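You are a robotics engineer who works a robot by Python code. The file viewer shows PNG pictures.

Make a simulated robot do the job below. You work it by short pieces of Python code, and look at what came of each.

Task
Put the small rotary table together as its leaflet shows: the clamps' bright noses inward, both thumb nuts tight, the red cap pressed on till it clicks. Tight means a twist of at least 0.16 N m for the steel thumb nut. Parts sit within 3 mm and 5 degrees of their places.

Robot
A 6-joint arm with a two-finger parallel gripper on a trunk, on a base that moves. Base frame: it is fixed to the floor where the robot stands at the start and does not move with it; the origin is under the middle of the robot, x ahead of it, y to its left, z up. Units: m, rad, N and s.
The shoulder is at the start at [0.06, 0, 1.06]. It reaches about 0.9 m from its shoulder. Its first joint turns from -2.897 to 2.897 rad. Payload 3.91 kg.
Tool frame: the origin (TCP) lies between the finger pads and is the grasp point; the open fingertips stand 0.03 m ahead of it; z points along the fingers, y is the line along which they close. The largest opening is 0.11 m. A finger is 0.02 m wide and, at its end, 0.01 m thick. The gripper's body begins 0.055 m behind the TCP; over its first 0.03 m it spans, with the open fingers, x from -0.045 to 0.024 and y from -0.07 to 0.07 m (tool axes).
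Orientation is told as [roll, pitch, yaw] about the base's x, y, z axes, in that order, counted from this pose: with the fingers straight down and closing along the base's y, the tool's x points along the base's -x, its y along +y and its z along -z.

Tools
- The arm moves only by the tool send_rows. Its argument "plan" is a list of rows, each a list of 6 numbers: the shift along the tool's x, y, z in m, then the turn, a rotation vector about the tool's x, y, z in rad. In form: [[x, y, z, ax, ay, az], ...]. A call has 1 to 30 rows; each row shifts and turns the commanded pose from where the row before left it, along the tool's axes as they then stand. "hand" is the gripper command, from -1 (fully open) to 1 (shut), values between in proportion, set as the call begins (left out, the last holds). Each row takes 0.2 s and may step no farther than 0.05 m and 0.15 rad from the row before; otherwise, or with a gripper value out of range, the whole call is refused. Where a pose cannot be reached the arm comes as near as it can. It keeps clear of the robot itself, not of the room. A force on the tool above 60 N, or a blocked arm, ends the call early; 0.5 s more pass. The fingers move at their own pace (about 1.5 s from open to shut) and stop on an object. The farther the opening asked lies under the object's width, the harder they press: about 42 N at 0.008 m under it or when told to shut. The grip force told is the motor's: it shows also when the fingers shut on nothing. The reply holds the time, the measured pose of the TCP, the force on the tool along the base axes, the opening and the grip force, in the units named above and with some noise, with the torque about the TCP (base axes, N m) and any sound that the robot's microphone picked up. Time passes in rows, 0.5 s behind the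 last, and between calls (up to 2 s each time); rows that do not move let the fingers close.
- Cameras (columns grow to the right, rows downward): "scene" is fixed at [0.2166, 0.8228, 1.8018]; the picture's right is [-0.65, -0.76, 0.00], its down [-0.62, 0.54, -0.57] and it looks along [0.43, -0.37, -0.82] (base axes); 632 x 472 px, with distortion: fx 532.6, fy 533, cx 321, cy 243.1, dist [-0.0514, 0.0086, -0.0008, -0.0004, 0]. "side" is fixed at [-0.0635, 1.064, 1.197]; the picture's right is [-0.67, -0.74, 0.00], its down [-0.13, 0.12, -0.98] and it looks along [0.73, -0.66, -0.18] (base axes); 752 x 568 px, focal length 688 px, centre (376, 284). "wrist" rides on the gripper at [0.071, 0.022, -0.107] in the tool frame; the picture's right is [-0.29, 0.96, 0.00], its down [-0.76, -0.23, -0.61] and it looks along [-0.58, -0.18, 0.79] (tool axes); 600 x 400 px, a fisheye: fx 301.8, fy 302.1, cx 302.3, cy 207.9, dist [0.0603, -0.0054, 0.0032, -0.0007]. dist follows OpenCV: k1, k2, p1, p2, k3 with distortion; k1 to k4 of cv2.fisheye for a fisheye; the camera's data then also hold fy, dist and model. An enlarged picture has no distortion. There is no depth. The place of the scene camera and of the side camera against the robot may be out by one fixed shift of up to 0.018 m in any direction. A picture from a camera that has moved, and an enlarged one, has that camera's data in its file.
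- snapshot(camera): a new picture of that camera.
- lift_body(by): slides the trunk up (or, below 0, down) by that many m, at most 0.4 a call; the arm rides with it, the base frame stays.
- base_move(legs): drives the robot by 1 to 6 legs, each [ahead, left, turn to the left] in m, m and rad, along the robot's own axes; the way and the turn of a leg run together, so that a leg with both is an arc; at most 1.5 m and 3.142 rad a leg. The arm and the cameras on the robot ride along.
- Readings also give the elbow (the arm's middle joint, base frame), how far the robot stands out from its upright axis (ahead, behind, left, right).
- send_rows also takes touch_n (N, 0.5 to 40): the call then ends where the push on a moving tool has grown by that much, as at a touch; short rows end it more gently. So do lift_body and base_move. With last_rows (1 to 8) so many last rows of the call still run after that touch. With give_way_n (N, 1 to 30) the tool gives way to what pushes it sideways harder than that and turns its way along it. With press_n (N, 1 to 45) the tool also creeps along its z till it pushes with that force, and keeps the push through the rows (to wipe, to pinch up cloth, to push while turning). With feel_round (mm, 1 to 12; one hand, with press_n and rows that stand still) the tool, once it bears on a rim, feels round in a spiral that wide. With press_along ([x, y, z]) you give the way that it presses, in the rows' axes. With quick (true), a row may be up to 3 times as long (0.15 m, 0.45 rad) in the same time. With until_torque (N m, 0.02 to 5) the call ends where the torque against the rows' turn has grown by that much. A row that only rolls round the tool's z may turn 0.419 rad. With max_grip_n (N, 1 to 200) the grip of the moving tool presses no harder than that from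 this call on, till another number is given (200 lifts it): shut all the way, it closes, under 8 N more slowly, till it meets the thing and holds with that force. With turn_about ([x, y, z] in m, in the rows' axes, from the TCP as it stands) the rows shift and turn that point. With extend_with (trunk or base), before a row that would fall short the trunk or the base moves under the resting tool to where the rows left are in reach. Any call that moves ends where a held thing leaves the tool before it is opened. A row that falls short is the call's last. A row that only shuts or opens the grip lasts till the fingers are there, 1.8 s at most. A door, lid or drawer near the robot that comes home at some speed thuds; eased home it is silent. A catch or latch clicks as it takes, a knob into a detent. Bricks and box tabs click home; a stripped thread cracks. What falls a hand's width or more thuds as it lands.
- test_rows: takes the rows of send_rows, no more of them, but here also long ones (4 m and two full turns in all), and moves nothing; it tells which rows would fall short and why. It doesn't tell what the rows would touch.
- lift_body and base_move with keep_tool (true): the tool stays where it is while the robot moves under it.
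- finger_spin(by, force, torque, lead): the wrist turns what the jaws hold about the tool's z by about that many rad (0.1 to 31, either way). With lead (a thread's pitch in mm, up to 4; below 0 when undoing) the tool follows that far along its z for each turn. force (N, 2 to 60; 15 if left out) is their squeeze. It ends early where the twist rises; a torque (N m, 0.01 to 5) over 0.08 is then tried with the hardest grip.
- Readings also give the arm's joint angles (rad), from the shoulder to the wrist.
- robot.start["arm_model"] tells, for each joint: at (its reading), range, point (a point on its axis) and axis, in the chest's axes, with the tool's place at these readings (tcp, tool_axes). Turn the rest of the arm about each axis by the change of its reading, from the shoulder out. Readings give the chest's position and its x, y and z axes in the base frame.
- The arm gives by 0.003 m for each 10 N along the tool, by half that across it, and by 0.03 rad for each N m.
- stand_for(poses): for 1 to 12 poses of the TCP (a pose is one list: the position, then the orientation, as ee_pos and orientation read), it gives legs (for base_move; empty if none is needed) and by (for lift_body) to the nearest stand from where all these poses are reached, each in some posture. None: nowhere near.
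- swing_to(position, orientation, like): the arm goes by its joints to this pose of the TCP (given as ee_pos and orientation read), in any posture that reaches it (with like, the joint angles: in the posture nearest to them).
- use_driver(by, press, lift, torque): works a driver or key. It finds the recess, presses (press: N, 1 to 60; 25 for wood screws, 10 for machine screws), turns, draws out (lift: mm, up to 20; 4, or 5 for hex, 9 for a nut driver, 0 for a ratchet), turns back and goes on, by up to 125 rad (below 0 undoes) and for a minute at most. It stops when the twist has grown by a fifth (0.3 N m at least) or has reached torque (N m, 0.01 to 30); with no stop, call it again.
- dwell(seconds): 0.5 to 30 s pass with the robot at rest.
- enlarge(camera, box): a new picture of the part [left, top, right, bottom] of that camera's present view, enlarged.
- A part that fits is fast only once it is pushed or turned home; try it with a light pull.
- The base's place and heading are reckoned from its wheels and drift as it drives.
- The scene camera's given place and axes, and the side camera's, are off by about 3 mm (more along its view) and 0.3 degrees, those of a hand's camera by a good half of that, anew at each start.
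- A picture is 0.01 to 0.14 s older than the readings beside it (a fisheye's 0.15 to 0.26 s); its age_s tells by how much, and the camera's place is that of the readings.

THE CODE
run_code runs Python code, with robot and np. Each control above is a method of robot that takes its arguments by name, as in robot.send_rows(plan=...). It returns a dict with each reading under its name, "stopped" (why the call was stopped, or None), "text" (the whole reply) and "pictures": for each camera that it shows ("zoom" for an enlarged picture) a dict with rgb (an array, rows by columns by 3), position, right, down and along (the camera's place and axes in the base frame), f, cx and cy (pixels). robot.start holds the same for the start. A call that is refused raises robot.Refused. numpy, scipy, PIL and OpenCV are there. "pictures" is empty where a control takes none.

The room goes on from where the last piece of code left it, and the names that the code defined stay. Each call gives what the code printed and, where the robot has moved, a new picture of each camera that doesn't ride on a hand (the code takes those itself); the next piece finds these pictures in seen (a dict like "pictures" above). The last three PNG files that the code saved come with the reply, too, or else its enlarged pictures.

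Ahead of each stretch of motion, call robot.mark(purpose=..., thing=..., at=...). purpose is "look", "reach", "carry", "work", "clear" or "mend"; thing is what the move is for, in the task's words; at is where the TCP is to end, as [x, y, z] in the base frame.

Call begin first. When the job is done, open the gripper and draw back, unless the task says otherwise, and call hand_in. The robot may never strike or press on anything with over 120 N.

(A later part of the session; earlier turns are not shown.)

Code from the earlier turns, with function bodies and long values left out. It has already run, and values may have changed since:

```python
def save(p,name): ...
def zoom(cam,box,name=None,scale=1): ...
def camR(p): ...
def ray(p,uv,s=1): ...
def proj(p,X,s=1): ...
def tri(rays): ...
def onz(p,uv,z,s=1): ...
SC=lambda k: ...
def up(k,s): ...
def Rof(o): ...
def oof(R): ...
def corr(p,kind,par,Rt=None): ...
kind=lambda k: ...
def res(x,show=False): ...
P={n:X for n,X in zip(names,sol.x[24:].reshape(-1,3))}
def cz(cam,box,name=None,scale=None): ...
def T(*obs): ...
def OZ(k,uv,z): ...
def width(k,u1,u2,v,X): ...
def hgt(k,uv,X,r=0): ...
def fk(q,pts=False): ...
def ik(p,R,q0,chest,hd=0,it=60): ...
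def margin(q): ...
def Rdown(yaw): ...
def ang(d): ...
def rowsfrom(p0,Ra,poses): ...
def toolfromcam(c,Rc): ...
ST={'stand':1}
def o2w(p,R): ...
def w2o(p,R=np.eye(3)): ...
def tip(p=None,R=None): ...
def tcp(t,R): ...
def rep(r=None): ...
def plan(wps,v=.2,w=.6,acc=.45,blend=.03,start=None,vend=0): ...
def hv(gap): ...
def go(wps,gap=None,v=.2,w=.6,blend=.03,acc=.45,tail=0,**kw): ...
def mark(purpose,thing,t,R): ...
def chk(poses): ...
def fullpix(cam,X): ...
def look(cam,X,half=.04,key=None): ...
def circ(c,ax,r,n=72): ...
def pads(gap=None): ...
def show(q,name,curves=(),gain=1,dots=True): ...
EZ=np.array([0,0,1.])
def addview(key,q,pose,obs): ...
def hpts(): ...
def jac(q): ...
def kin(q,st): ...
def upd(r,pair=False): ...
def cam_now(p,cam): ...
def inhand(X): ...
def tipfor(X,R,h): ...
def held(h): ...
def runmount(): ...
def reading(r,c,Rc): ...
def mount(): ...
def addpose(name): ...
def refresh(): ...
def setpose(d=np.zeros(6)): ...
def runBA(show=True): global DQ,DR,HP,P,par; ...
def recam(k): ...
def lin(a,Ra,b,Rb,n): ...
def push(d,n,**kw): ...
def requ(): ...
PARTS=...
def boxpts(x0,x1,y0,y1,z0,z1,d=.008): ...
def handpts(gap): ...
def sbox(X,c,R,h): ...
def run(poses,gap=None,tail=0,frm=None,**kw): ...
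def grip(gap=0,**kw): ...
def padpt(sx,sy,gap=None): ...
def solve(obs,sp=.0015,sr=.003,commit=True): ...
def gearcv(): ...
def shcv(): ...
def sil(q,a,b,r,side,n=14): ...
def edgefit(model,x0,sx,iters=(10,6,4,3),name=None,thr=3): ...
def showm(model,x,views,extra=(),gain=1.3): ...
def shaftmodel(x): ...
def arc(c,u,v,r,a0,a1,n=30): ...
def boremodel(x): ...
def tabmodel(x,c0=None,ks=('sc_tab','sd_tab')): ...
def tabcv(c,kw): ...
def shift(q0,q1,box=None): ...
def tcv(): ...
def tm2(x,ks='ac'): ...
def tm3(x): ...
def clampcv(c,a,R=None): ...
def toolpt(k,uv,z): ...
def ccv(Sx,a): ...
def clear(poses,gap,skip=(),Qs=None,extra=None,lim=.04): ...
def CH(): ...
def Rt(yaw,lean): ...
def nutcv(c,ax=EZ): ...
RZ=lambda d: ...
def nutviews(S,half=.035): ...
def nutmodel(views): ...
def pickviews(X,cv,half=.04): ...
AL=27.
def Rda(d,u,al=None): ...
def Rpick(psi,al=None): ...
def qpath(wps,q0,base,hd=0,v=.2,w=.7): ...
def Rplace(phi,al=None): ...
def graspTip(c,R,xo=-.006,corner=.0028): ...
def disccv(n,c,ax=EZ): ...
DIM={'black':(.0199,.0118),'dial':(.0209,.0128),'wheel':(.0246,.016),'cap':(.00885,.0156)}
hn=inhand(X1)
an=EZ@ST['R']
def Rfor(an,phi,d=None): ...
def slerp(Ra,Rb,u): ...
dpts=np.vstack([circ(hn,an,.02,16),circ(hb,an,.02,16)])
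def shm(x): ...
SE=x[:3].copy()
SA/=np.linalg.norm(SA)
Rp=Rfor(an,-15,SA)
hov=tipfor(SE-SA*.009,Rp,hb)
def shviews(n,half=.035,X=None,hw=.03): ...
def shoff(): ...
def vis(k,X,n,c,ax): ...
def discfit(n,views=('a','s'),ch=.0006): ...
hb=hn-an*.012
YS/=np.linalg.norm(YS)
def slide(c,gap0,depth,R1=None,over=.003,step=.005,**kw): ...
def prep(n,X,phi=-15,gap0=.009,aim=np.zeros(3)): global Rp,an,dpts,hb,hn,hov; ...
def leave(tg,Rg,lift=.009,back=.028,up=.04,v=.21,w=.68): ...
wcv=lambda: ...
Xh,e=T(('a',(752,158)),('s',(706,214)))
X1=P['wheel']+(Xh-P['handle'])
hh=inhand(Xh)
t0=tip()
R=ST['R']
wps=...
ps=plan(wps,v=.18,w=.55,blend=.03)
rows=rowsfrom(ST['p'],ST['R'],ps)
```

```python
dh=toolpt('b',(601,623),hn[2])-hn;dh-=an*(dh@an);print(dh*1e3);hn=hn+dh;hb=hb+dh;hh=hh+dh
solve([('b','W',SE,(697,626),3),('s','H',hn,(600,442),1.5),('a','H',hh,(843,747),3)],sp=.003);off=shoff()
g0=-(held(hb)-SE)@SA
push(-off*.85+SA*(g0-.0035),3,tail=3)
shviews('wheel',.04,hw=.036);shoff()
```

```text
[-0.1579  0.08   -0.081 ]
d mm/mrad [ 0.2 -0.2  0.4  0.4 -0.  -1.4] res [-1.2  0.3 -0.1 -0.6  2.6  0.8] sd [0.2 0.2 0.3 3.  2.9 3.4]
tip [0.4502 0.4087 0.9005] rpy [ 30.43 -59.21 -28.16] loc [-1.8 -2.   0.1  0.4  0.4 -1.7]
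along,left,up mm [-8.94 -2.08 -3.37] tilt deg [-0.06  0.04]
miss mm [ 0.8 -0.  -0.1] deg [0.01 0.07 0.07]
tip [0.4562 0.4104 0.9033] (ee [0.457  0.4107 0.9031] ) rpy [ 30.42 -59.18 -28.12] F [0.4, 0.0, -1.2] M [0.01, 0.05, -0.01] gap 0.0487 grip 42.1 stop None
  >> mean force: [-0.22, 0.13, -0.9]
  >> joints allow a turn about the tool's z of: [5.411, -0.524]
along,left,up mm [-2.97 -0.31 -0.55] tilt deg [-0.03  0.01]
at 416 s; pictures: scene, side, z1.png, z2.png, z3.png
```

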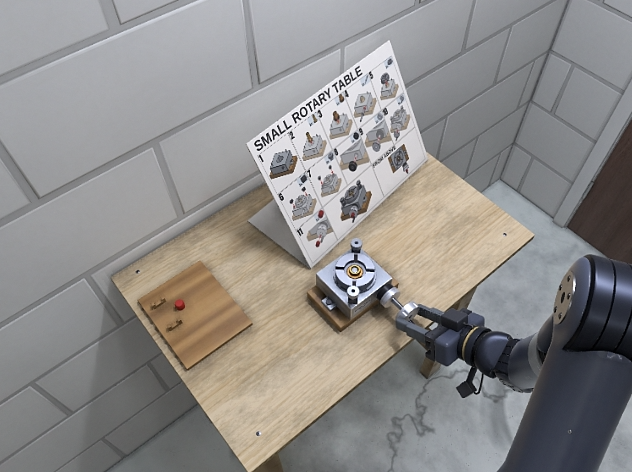

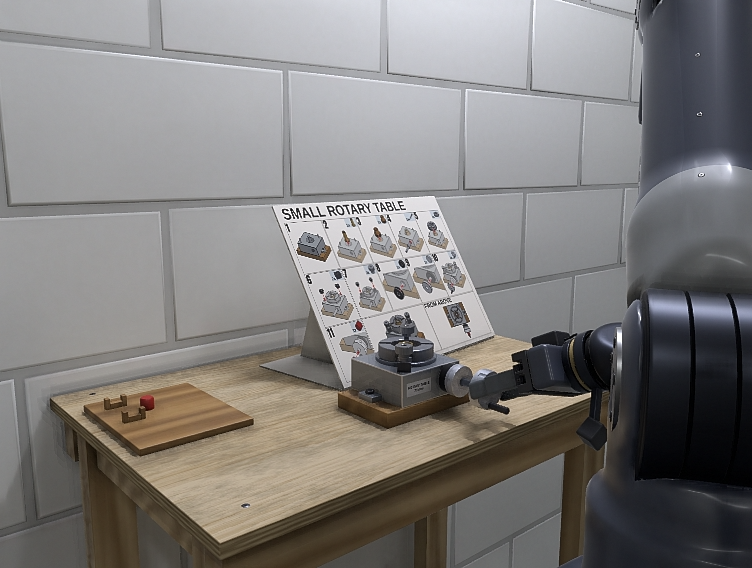

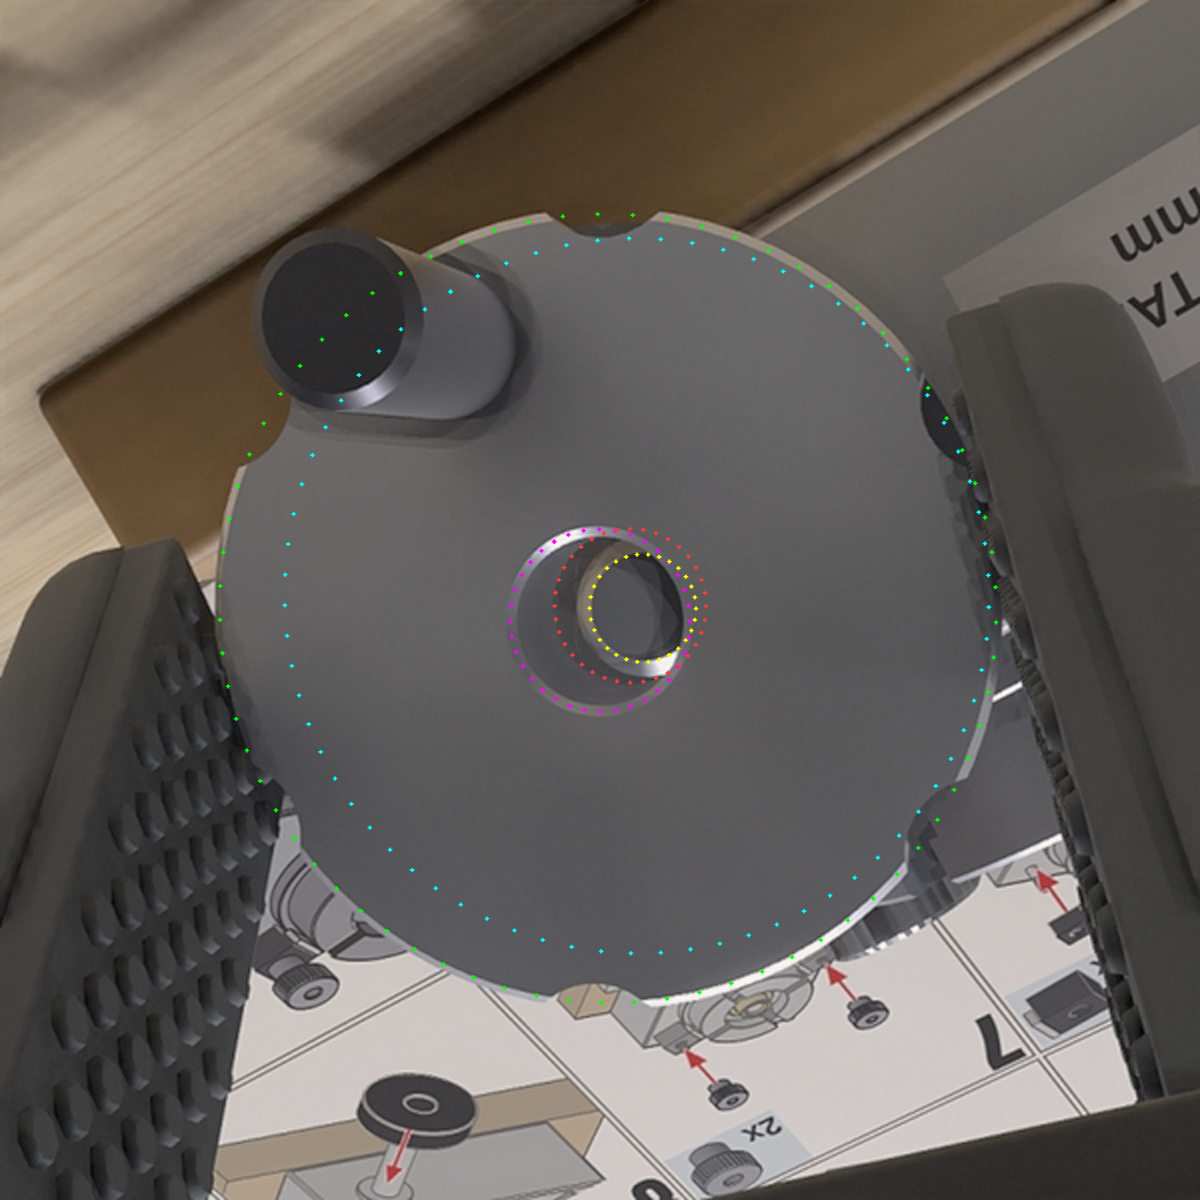

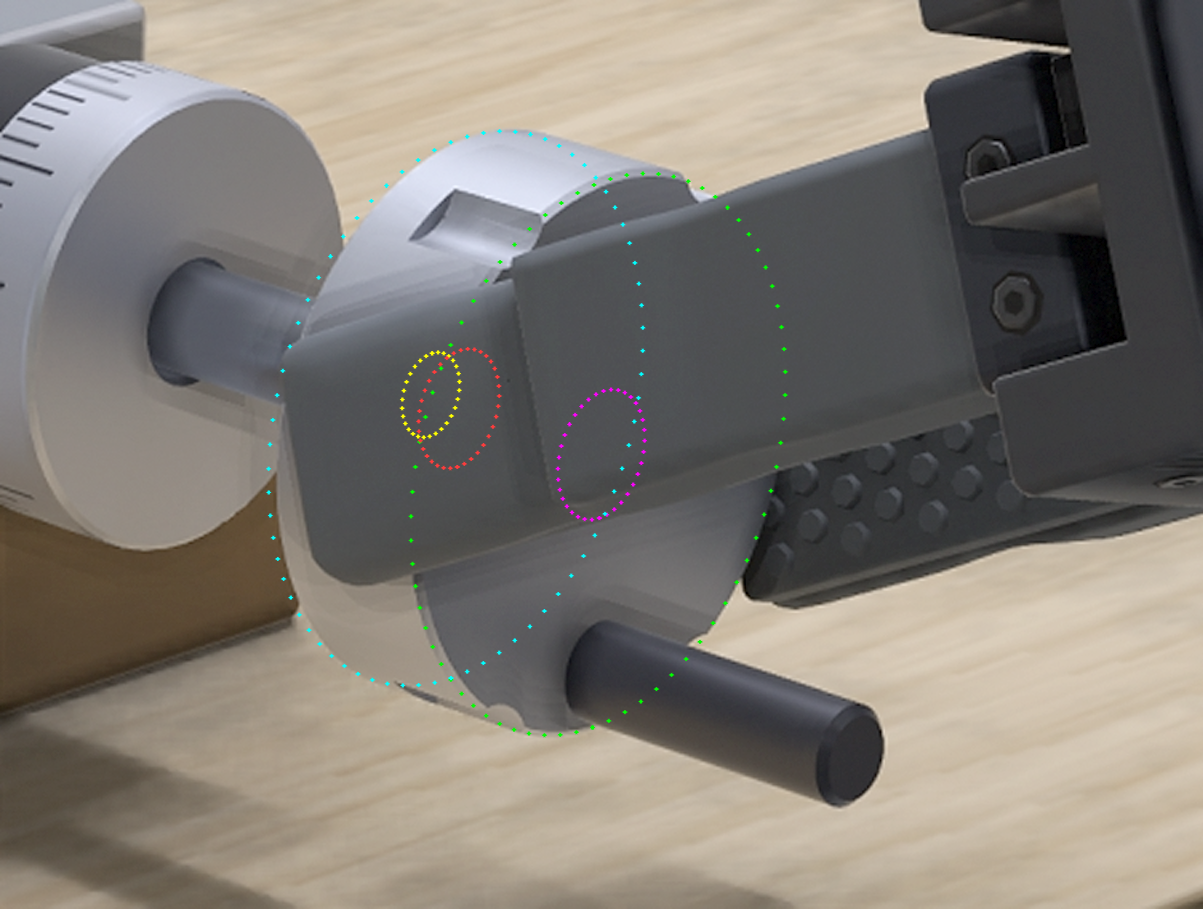

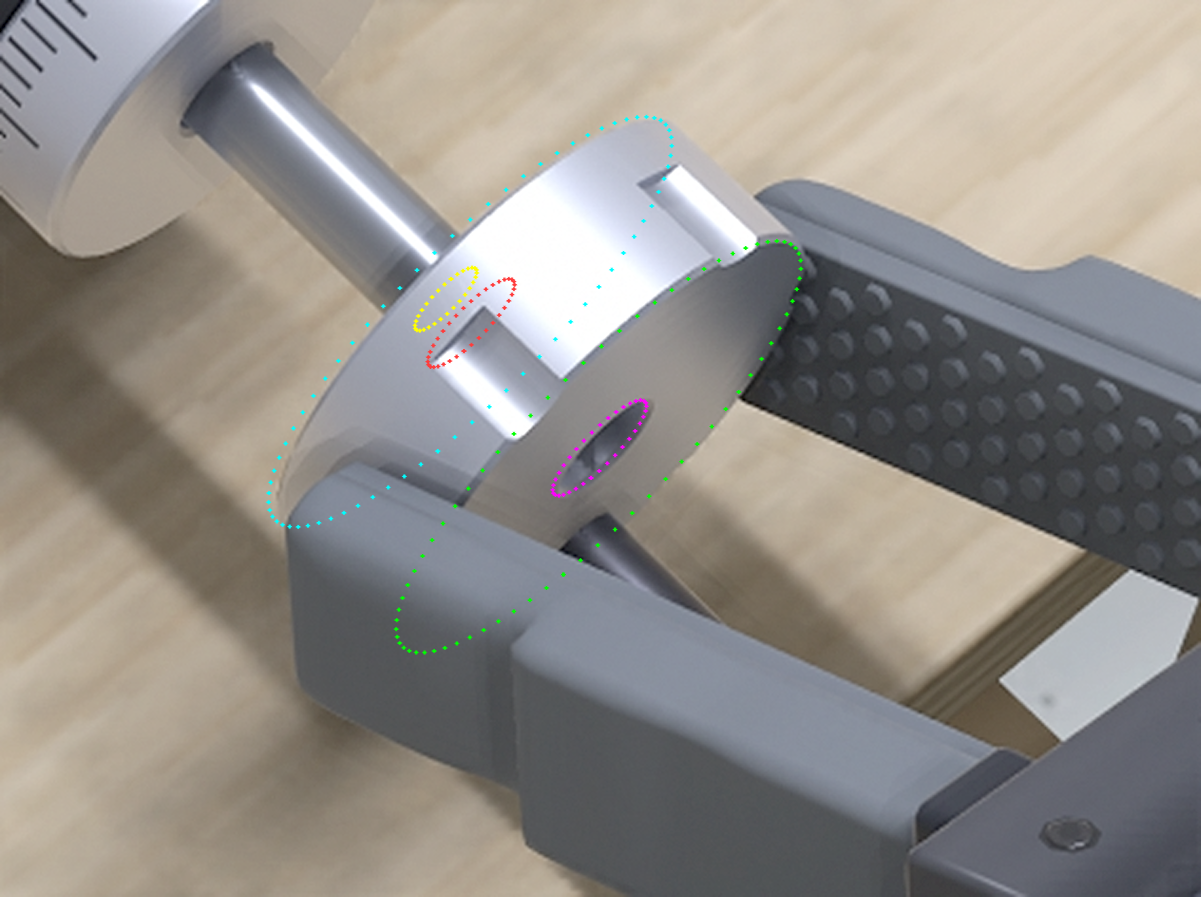

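```python
solve([('b','W',SE,(644,607),2),('s','H',hn,(604,449),1.5)],sp=.002);off=shoff()
g0=-(held(hb)-SE)@SA
t=tip();R=ST['R'];t1=t-off*.8+SA*(g0-.001);D=.0281
ps=lin(t,R,t1,R,1)+lin(t1,R,t1+SA*(D-.002),R,6)+lin(t1+SA*(D-.002),R,t1+SA*(D+.004),R,3)
run(ps,touch_n=11,give_way_n=3)
shviews('wheel',.04,hw=.036);shoff()
```

```text
d mm/mrad [-0.4 -0.2  0.  -0.   0.2  0.5] res [ 0.3 -0.3 -0.3  0.2] sd [0.1 0.2 0.2 3.  3.  3. ]
tip [0.4559 0.4102 0.9034] rpy [ 30.4  -59.17 -28.08] loc [-2.  -1.7  0.1 -0.  -0.4 -1. ]
along,left,up mm [-3.35 -0.46 -0.53] tilt deg [-0.01  0.  ]
miss mm [-2.8  0.4  0. ] deg [0.06 0.09 0.06]
tip [0.4875 0.4102 0.9037] (ee [0.4876 0.4109 0.9039] ) rpy [ 30.41 -59.14 -28.07] F [-8.5, 0.8, -1.2] M [-0.01, 0.09, 0.01] gap 0.0487 grip 42.0 stop None
  >> joints allow a turn about the tool's z of: [5.411, -0.524]
along,left,up mm [28.33  0.26 -0.15] tilt deg [ 0.02 -0.03]
at 418 s; pictures: scene, side, z1.png, z2.png, z3.png
```

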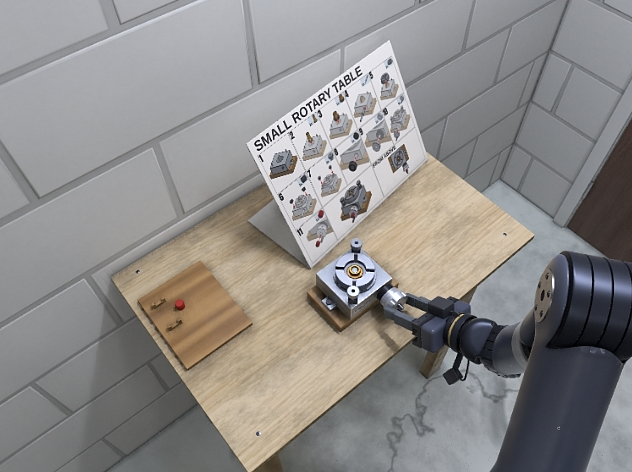

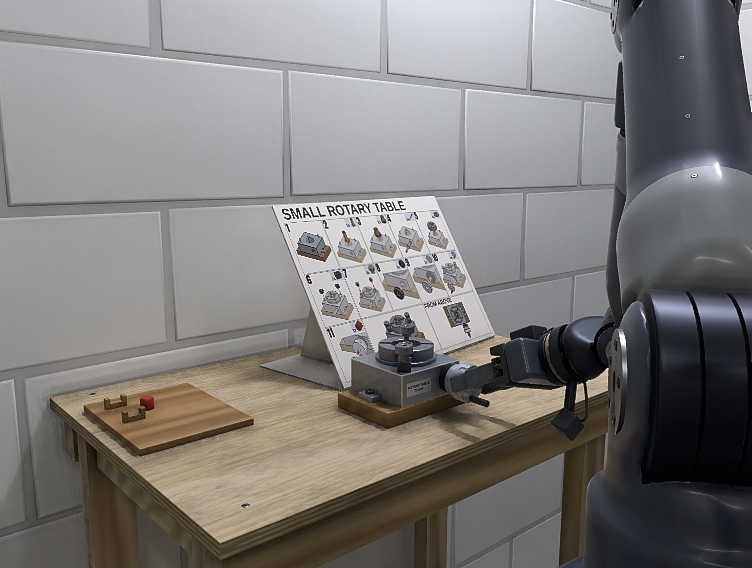

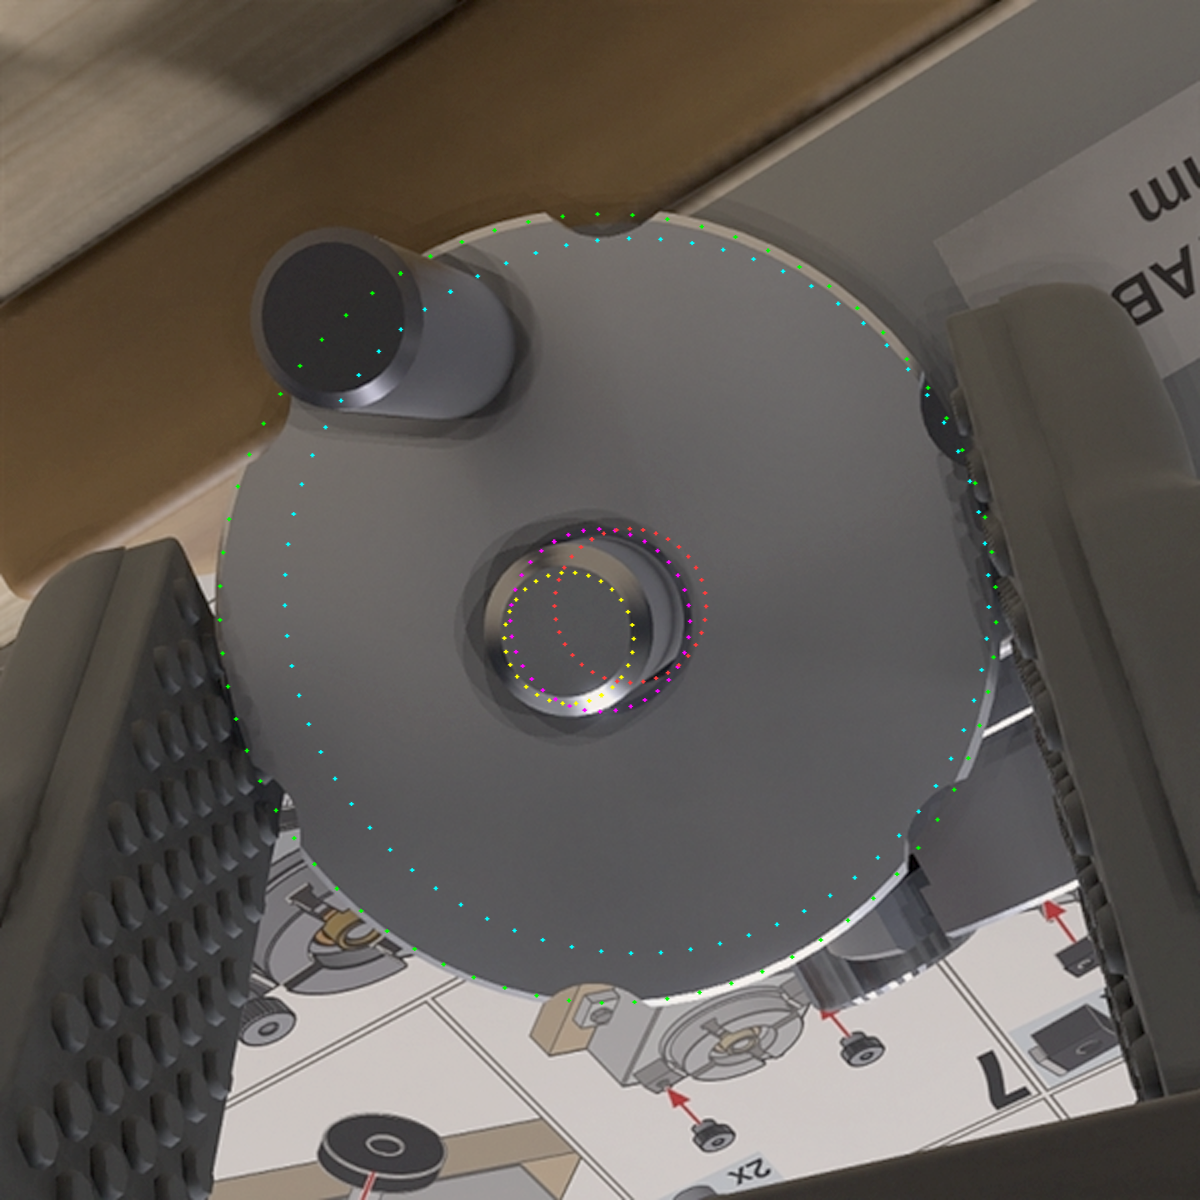

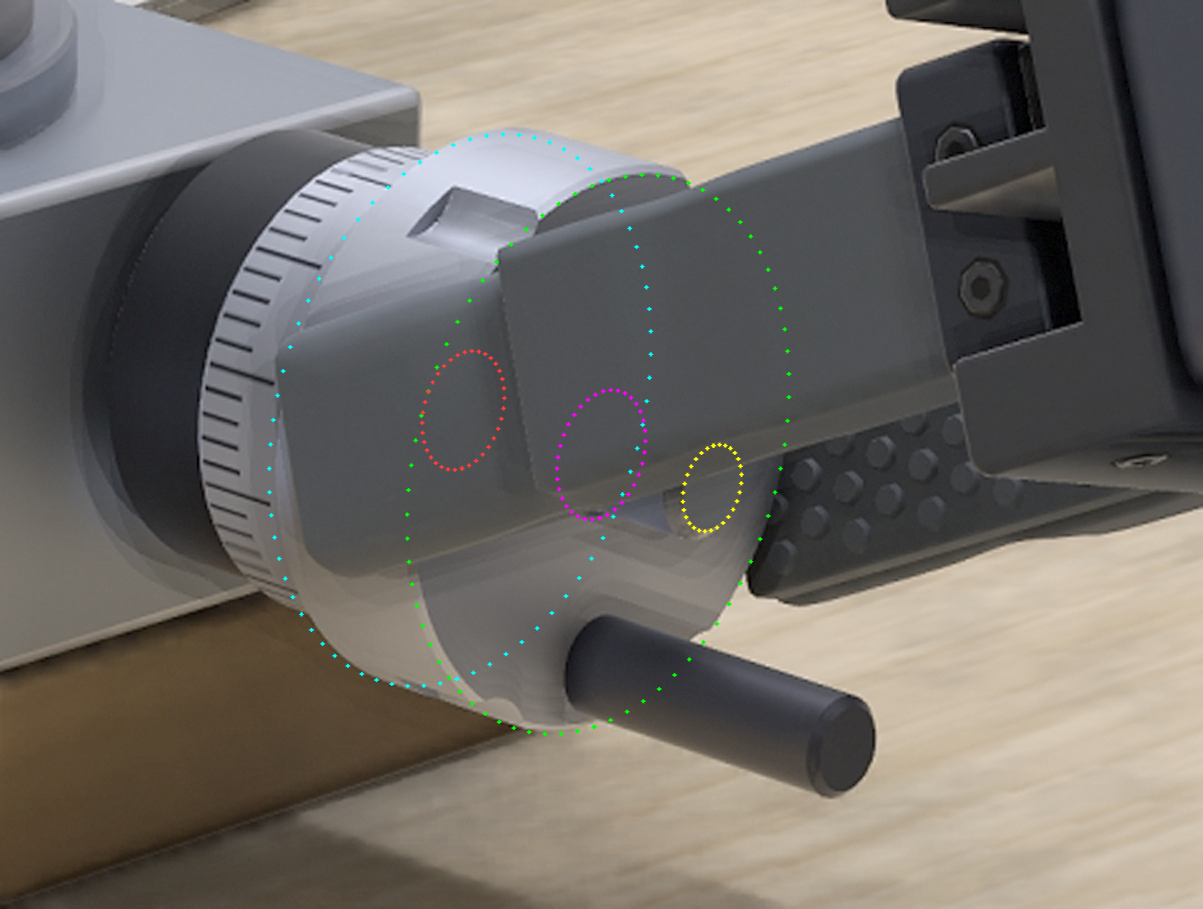

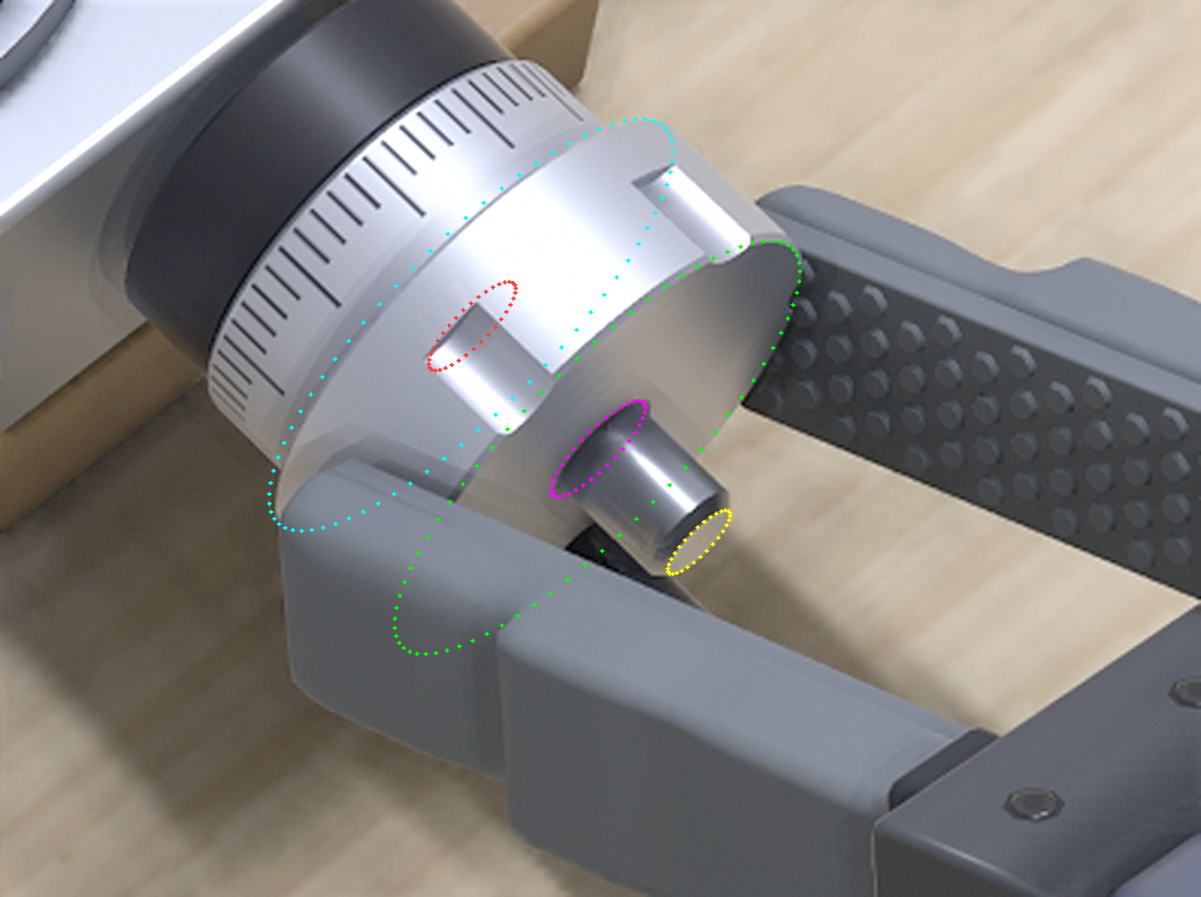

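```python
solve([('b','W',SE,(568,631),2),('s','H',hn,(602,449),1.5)],sp=.002);shoff()
WF=SE+SA*.0122
for psi in (100,110,120,135,150):
    R=Rpick(psi);g=graspTip(P['cap'],R,-.004,.0028);print(psi,g);clear([(tcp(g,R),R)],.028)
def hclear(t,R,gap):
    X=tcp(t,R)+handpts(gap)@R.T;d=X-(WF-EZ*.0193);a=-(d@SA);rr=np.linalg.norm(d+a[:,None]*SA,axis=1)-.00435
    dd=np.c_[rr,a-.0278];return np.linalg.norm(np.maximum(dd,0),axis=1).min()*1e3,a.min()*1e3
for xo in(-.006,-.004,-.002):
  for phi in (0,-8,-15):
    R=Rplace(phi);h=.0028+(.01+xo)*np.sin(np.radians(AL));t=WF-SA*h-R[:,0]*xo
    q,e=ik(*w2o(tcp(t-SA*.03,R),R),[1,.8,0,2,1.9,1,-2.6],CH()[0])
    print(xo,phi,np.round(hclear(t,R,.017),1),q[6].round(2))
```

```text
d mm/mrad [-0.4 -0.1  0.3 -0.   0.1  0.2] res [-0.1  0.2  0.2 -0.2] sd [0.1 0.1 0.1 3.  3.  3. ]
tip [0.4872 0.4101 0.9041] rpy [ 30.41 -59.13 -28.05] loc [-1.9 -1.3  0.4 -0.7 -1.1 -1. ]
along,left,up mm [27.94  0.16  0.2 ] tilt deg [ 0.03 -0.03]
100 [0.7743 0.7154 0.877 ]
rows 1 ik err 0.0 margin 0.16 max dq 0 q end [-0.24  1.44  0.    0.2  -0.47  1.54 -1.49]
{'tray': (3.7, 0), 'cap': (4.6, 0), 'cr0': (5.3, 0), 'cr2': (7.5, 0), 'bench': (12.6, 0), 'cr1': (17.1, 0), 'cr3': (24.5, 0)}
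110 [0.7749 0.7156 0.877 ]
rows 1 ik err 0.0 margin 0.38 max dq 0 q end [-0.23  1.33  0.    0.41 -0.48  1.36 -1.59]
{'tray': (3.7, 0), 'cap': (4.6, 0), 'cr0': (6.8, 0), 'cr2': (11.0, 0), 'bench': (12.6, 0), 'cr1': (15.9, 0), 'cr3': (27.4, 0)}
120 [0.7755 0.7158 0.877 ]
rows 1 ik err 0.0 margin 0.53 max dq 0 q end [-0.23  1.26  0.    0.57 -0.48  1.21 -1.72]
{'tray': (3.7, 0), 'cap': (4.7, 0), 'cr0': (7.4, 0), 'bench': (12.6, 0), 'cr2': (12.9, 0), 'cr1': (17.2, 0), 'cr3': (30.1, 0)}
135 [0.7762 0.7164 0.877 ]
rows 1 ik err 0.0 margin 0.71 max dq 0 q end [-0.21  1.18  0.    0.74 -0.47  1.01 -1.94]
{'tray': (3.7, 0), 'cap': (4.7, 0), 'cr0': (6.3, 0), 'bench': (12.6, 0), 'cr2': (16.1, 0), 'cr1': (22.6, 0), 'cr3': (28.7, 0)}
150 [0.7768 0.7171 0.877 ]
rows 1 ik err 0.0 margin 0.79 max dq 0 q end [-0.18  1.12  0.    0.86 -0.41  0.84 -2.21]
{'tray': (3.7, 0), 'cr0': (4.6, 0), 'cap': (4.8, 0), 'bench': (12.6, 0), 'cr2': (18.7, 0), 'cr1': (22.8, 0), 'cr3': (24.7, 0)}
-0.006 0 [5.5 2.7] -2.88
-0.006 -8 [3.2 2.7] -2.68
-0.006 -15 [1.3 2.7] -2.52
-0.004 0 [6.5 2.8] -2.88
-0.004 -8 [4.5 2.7] -2.68
-0.004 -15 [2.8 2.7] -2.52
-0.002 0 [7.7 2.8] -2.87
-0.002 -8 [5.9 2.7] -2.67
-0.002 -15 [4.3 2.7] -2.51
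at 418 s; pictures: none, as the robot has not moved
```

```python
Rg=Rpick(125);tg=graspTip(P['cap'],Rg,-.002,.0025)
PARTS['wheelP']=(SE+SA*.02+EZ*.0246,.012)
t0=tip();R=ST['R'];u=-R[:,0]-SA*(-R[:,0]@SA);u/=np.linalg.norm(u);tb=t0-SA*.032+u*.03
mark('clear','handwheel',tb,R)
grip(.06)
go([(t0-R[:,2]*.02,R),(tb,R)],v=.12,blend=.012)
pre=tg+[0,0,.016];R=ST['R']
wps=[(np.array([.49,.52,.995]),slerp(R,Rg,.3)),(np.array([pre[0]-.04,pre[1]-.015,.955]),slerp(R,Rg,.93)),(pre+[-.002,0.001,.025],Rg),(pre,Rg)]
ps=plan(wps,v=.2,w=.62,blend=.025)
clear(ps,.029,lim=.05)
c=WF;s=look('scene',c,.04,'s2');show(s,'z3.png',disccv('wheel',c,-SA)+[circ(SE,SA,.00378,30)],gain=1.3)
```

```text
miss mm [0.1 0.4 0. ] deg [-0.   -0.1  -0.06]
tip [0.4872 0.4104 0.9041] (ee [0.4879 0.4107 0.9039] ) rpy [ 30.44 -59.16 -28.1 ] F [-0.3, -0.2, -0.5] M [-0.01, -0.02, 0.03] gap 0.0598 grip 0.0 stop None
  >> mean force: [-0.64, 0.13, 0.1]
  >> joints allow a turn about the tool's z of: [5.411, -0.524]
miss mm [3.9 0.6 1.1] deg [ 0.02 -0.08 -0.04]
tip [0.4576 0.4034 0.9338] (ee [0.4588 0.4038 0.934 ] ) rpy [ 30.45 -59.15 -28.1 ] F [0.7, -0.2, 0.0] M [-0.05, -0.03, 0.0] gap 0.0598 grip 0.1 stop None
  >> joints allow a turn about the tool's z of: [5.236, -0.524]
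rows 25 ik err 0.0 margin 0.59 max dq 0.16 q end [-0.23  1.21  0.    0.63 -0.48  1.16 -1.8 ]
{'cap': (7.1, 24), 'cr0': (10.3, 24), 'wheelP': (15.8, 2), 'tray': (19.4, 24), 'cr2': (20.6, 24), 'shaft': (22.1, 1), 'cr1': (22.2, 24), 'bench': (28.3, 24), 'dialP': (30.0, 2), 'shaft2': (33.8, 1), 'cr3': (38.4, 24), 'blackP': (41.1, 2), 'nutN': (44.3, 8)}
at 421 s; pictures: scene, side, z3.png
```

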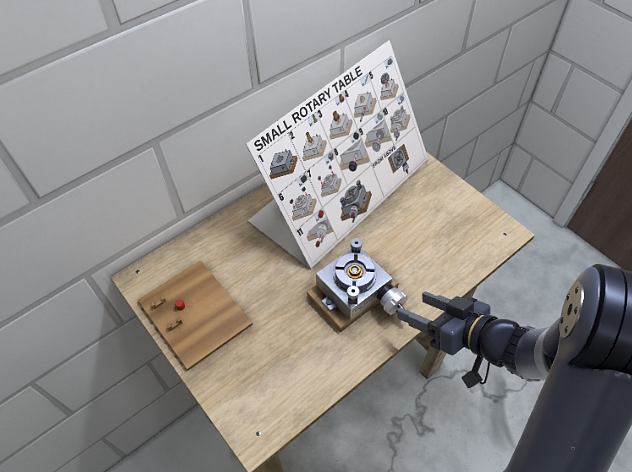

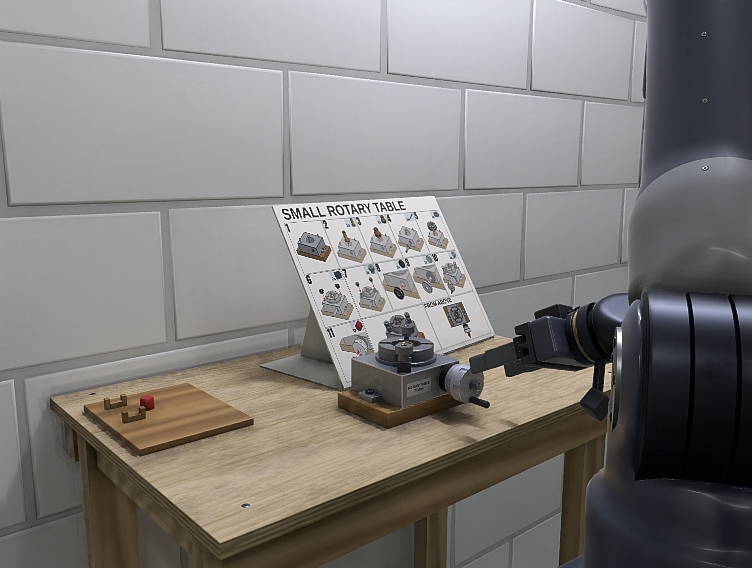

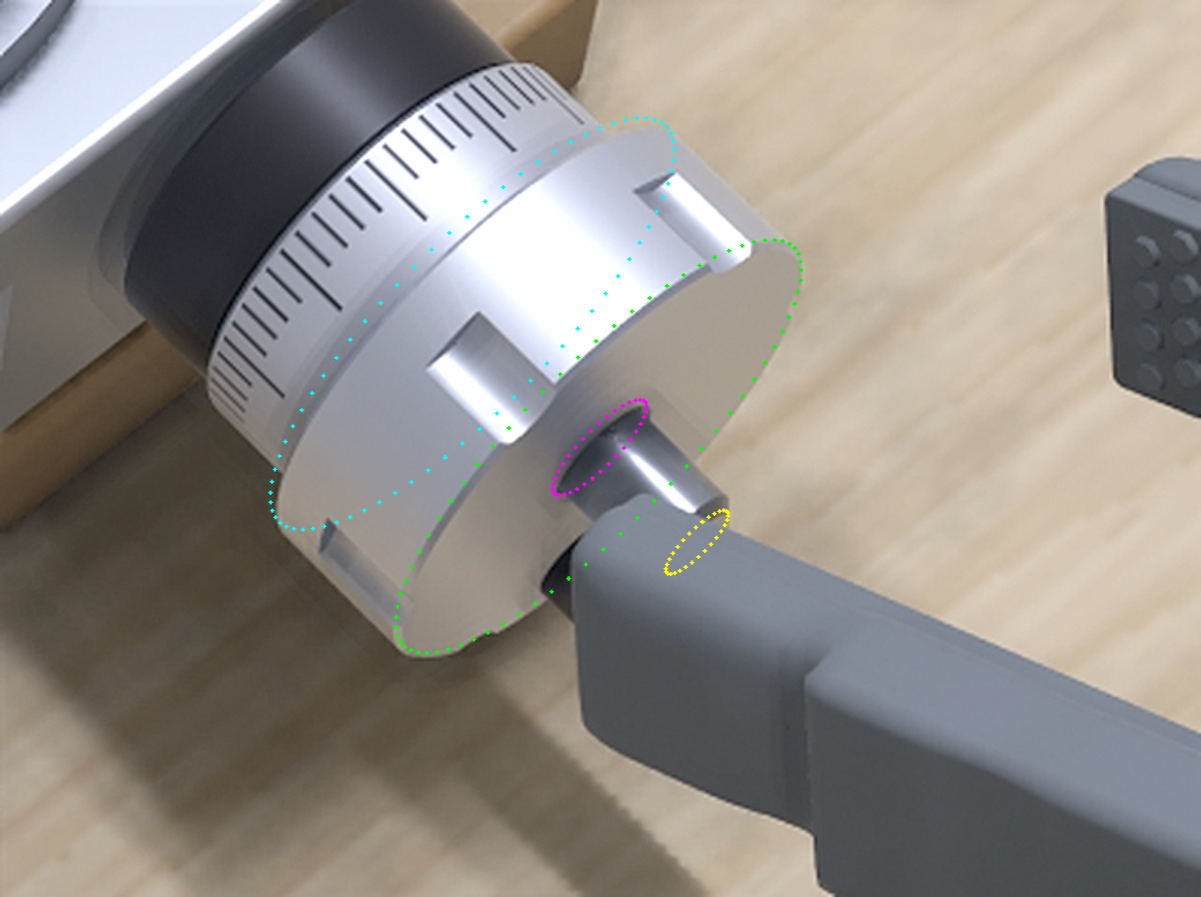

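```python
mark('reach','red cap',tg,Rg)
ST['loc']=np.array([-.0017,-.0012,.0004,0,0,0])
run(ps,gap=.029,tail=3)
def capcv(c,ax=EZ):
    ax=np.array(ax);return [circ(c,ax,.0070,40),circ(c-ax*.0025,ax,.00885,48),circ(c-ax*DIM['cap'][1],ax,.00885,48)]
pickviews(P['cap'],capcv(P['cap']),.035);print(inhand(P['cap']))
```

```text
miss mm [ 2.6 -3.9  1.4] deg [ 0.41  0.06 -0.1 ]
tip [0.7773 0.7137 0.8941] (ee [0.7768 0.7136 0.8939] ) rpy [ -0.13  26.78 124.88] F [-0.3, -0.4, -0.5] M [0.01, -0.01, -0.04] gap 0.0284 grip 0.0 stop None
  >> mean force: [-0.3, -0.24, 0.09]
  >> joints allow a turn about the tool's z of: [4.712, -1.047]
[-0.0096 -0.      0.0349]
at 427 s; pictures: scene, side, z1.png, z2.png, z3.png
```

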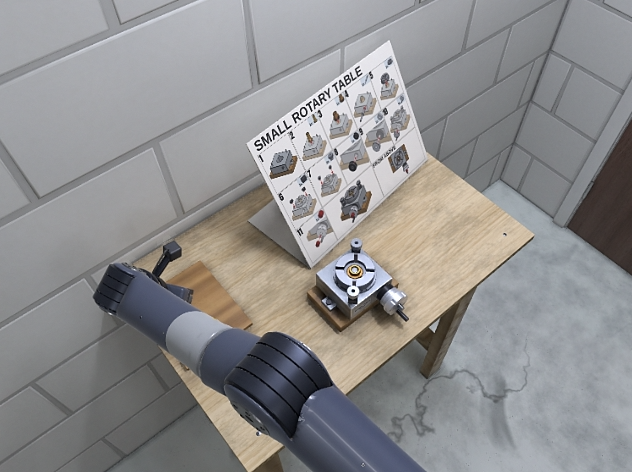

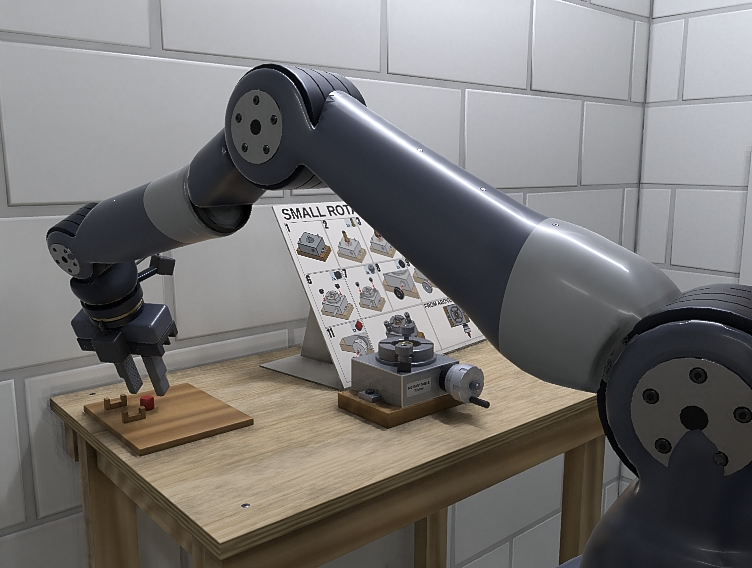

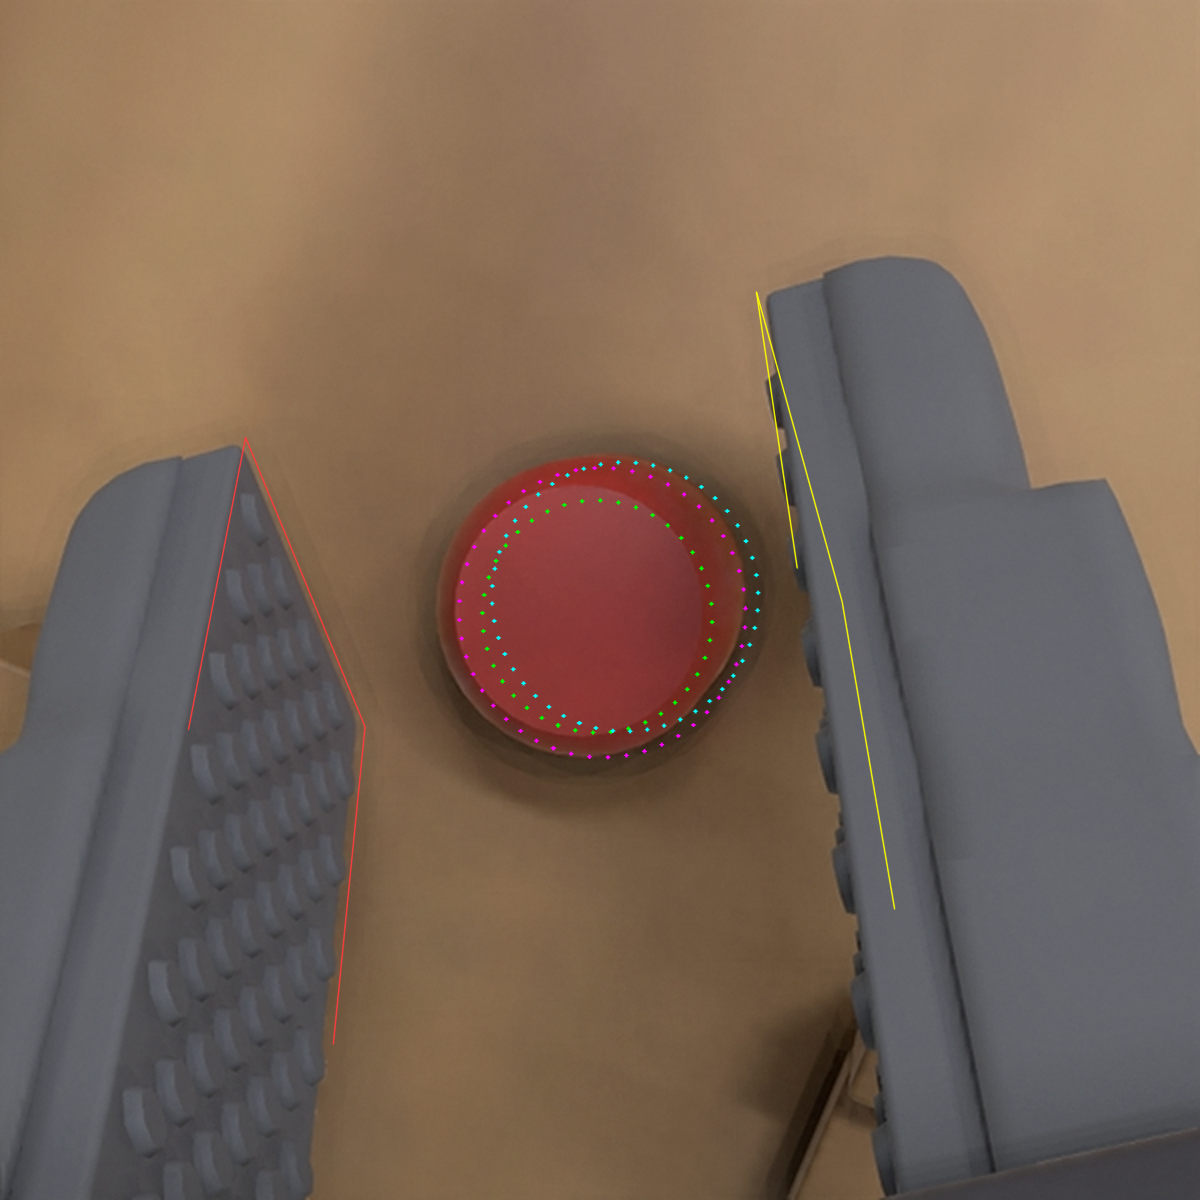

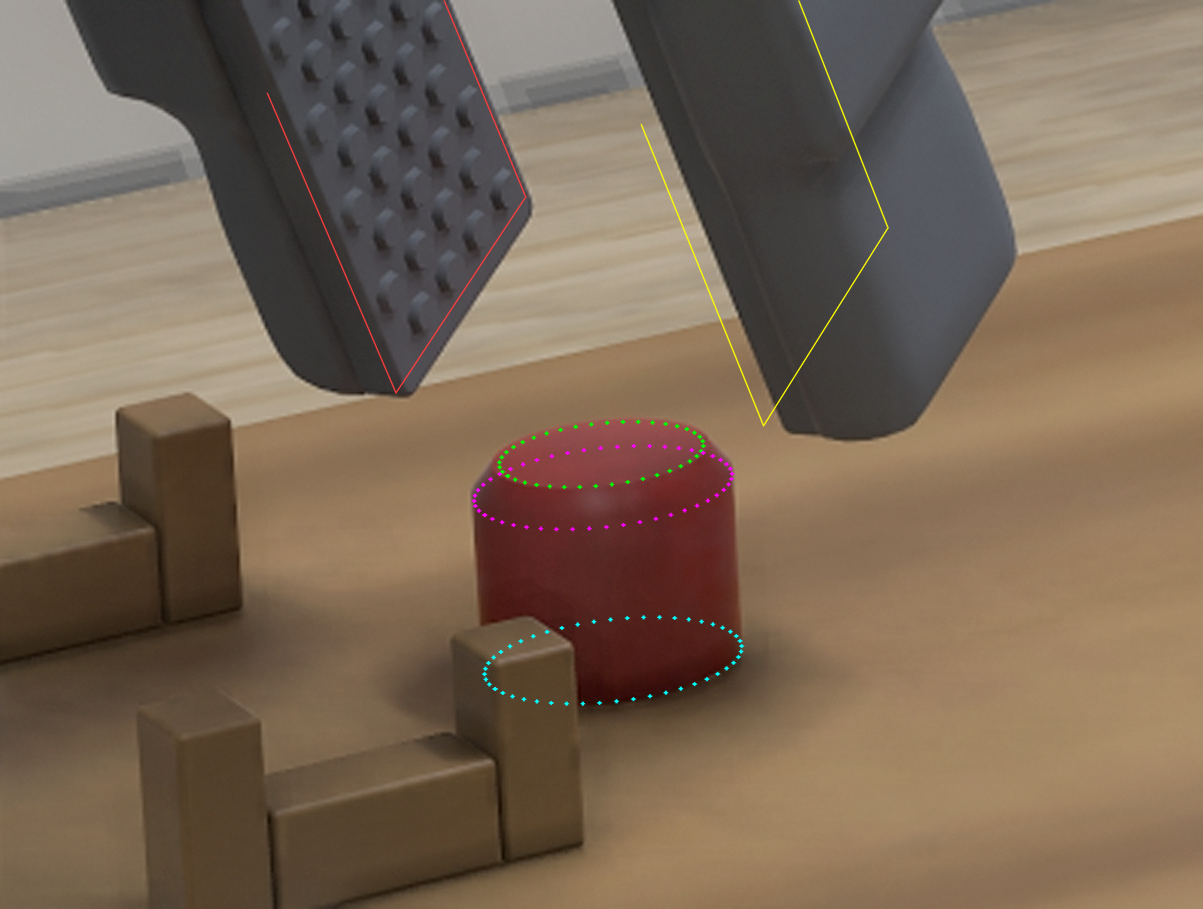

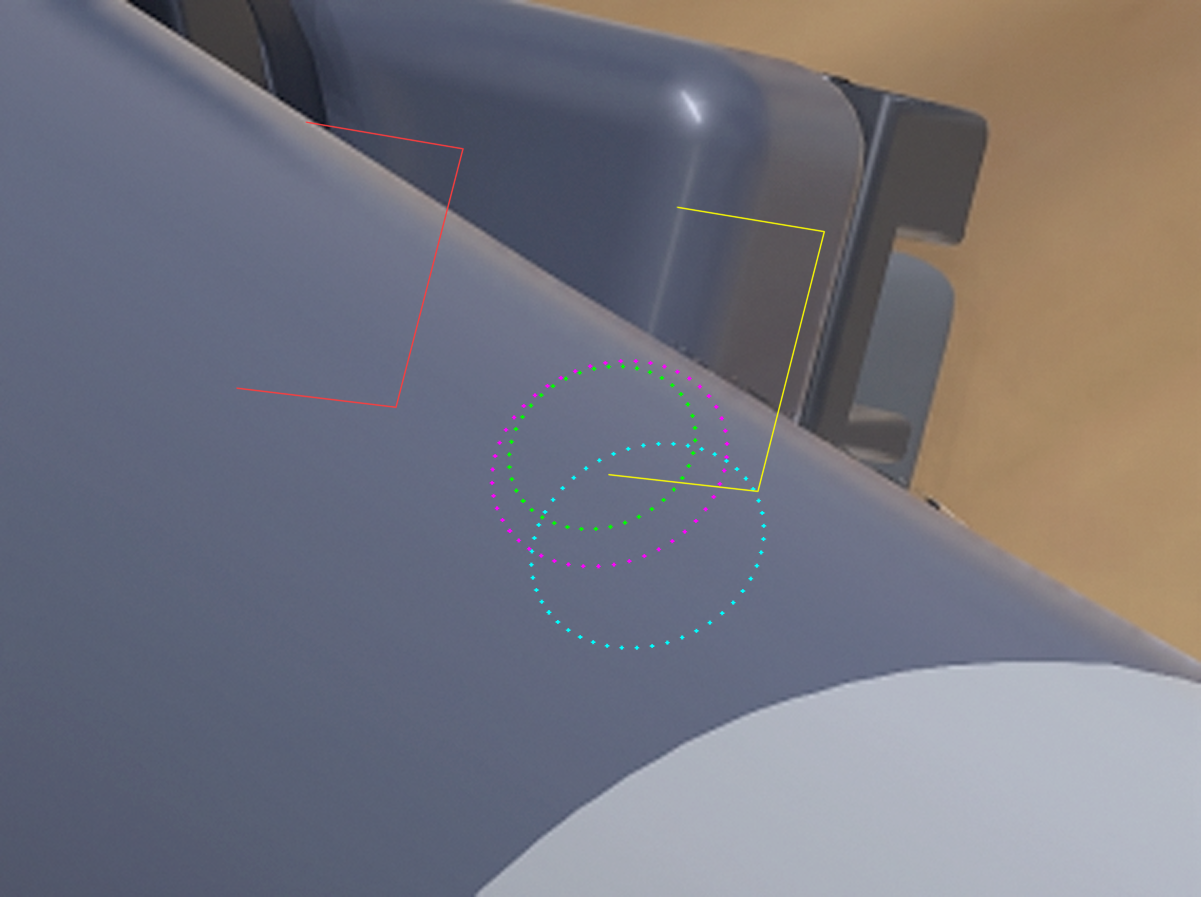

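```python
solve([('b','W',P['cap'],(578,611)),('a','H',padpt(-1,-1),(409,397),4),('a','H',padpt(1,-1),(533,209),4),('a','H',padpt(-1,1),(783,431),4)])
pre=tg+[0,0,.016];miss=tip()-pre;print(miss*1e3)
t1=tg+.15*miss*np.array([1,1,0])
go([(t1+[0,0,.008],Rg),(t1,Rg)],v=.045,acc=.14,tail=3,blend=.005,gap=.026)
pickviews(P['cap'],capcv(P['cap']),.035);print(inhand(P['cap']))
```

```text
d mm/mrad [-1.2 -0.1 -0.3  0.3  0.4  0.2] res [-0.6  0.6 -1.1  0.4 -0.  -1.1 -2.6  0.1] sd [0.2 0.2 0.2 3.  3.  3. ]
tip [0.7762 0.7135 0.8938] rpy [ -0.12  26.75 124.9 ] loc [-2.9 -1.3  0.1 -2.5 -0.   0.9]
[ 1.4357 -3.8925  1.0514]
miss mm [-0.6  3.1 -0.2] deg [-0.08 -0.22 -0.04]
tip [0.7746 0.7189 0.8766] (ee [0.7749 0.7194 0.8764] ) rpy [ -0.05  27.07 124.96] F [-0.3, -0.2, -0.4] M [-0.02, -0.03, -0.02] gap 0.0259 grip 0.0 stop None
  >> mean force: [-0.21, -0.26, -0.11]
  >> joints allow a turn about the tool's z of: [4.712, -1.222]
[0.0035 0.0007 0.022 ]
at 429 s; pictures: scene, side, z1.png, z2.png, z3.png
```

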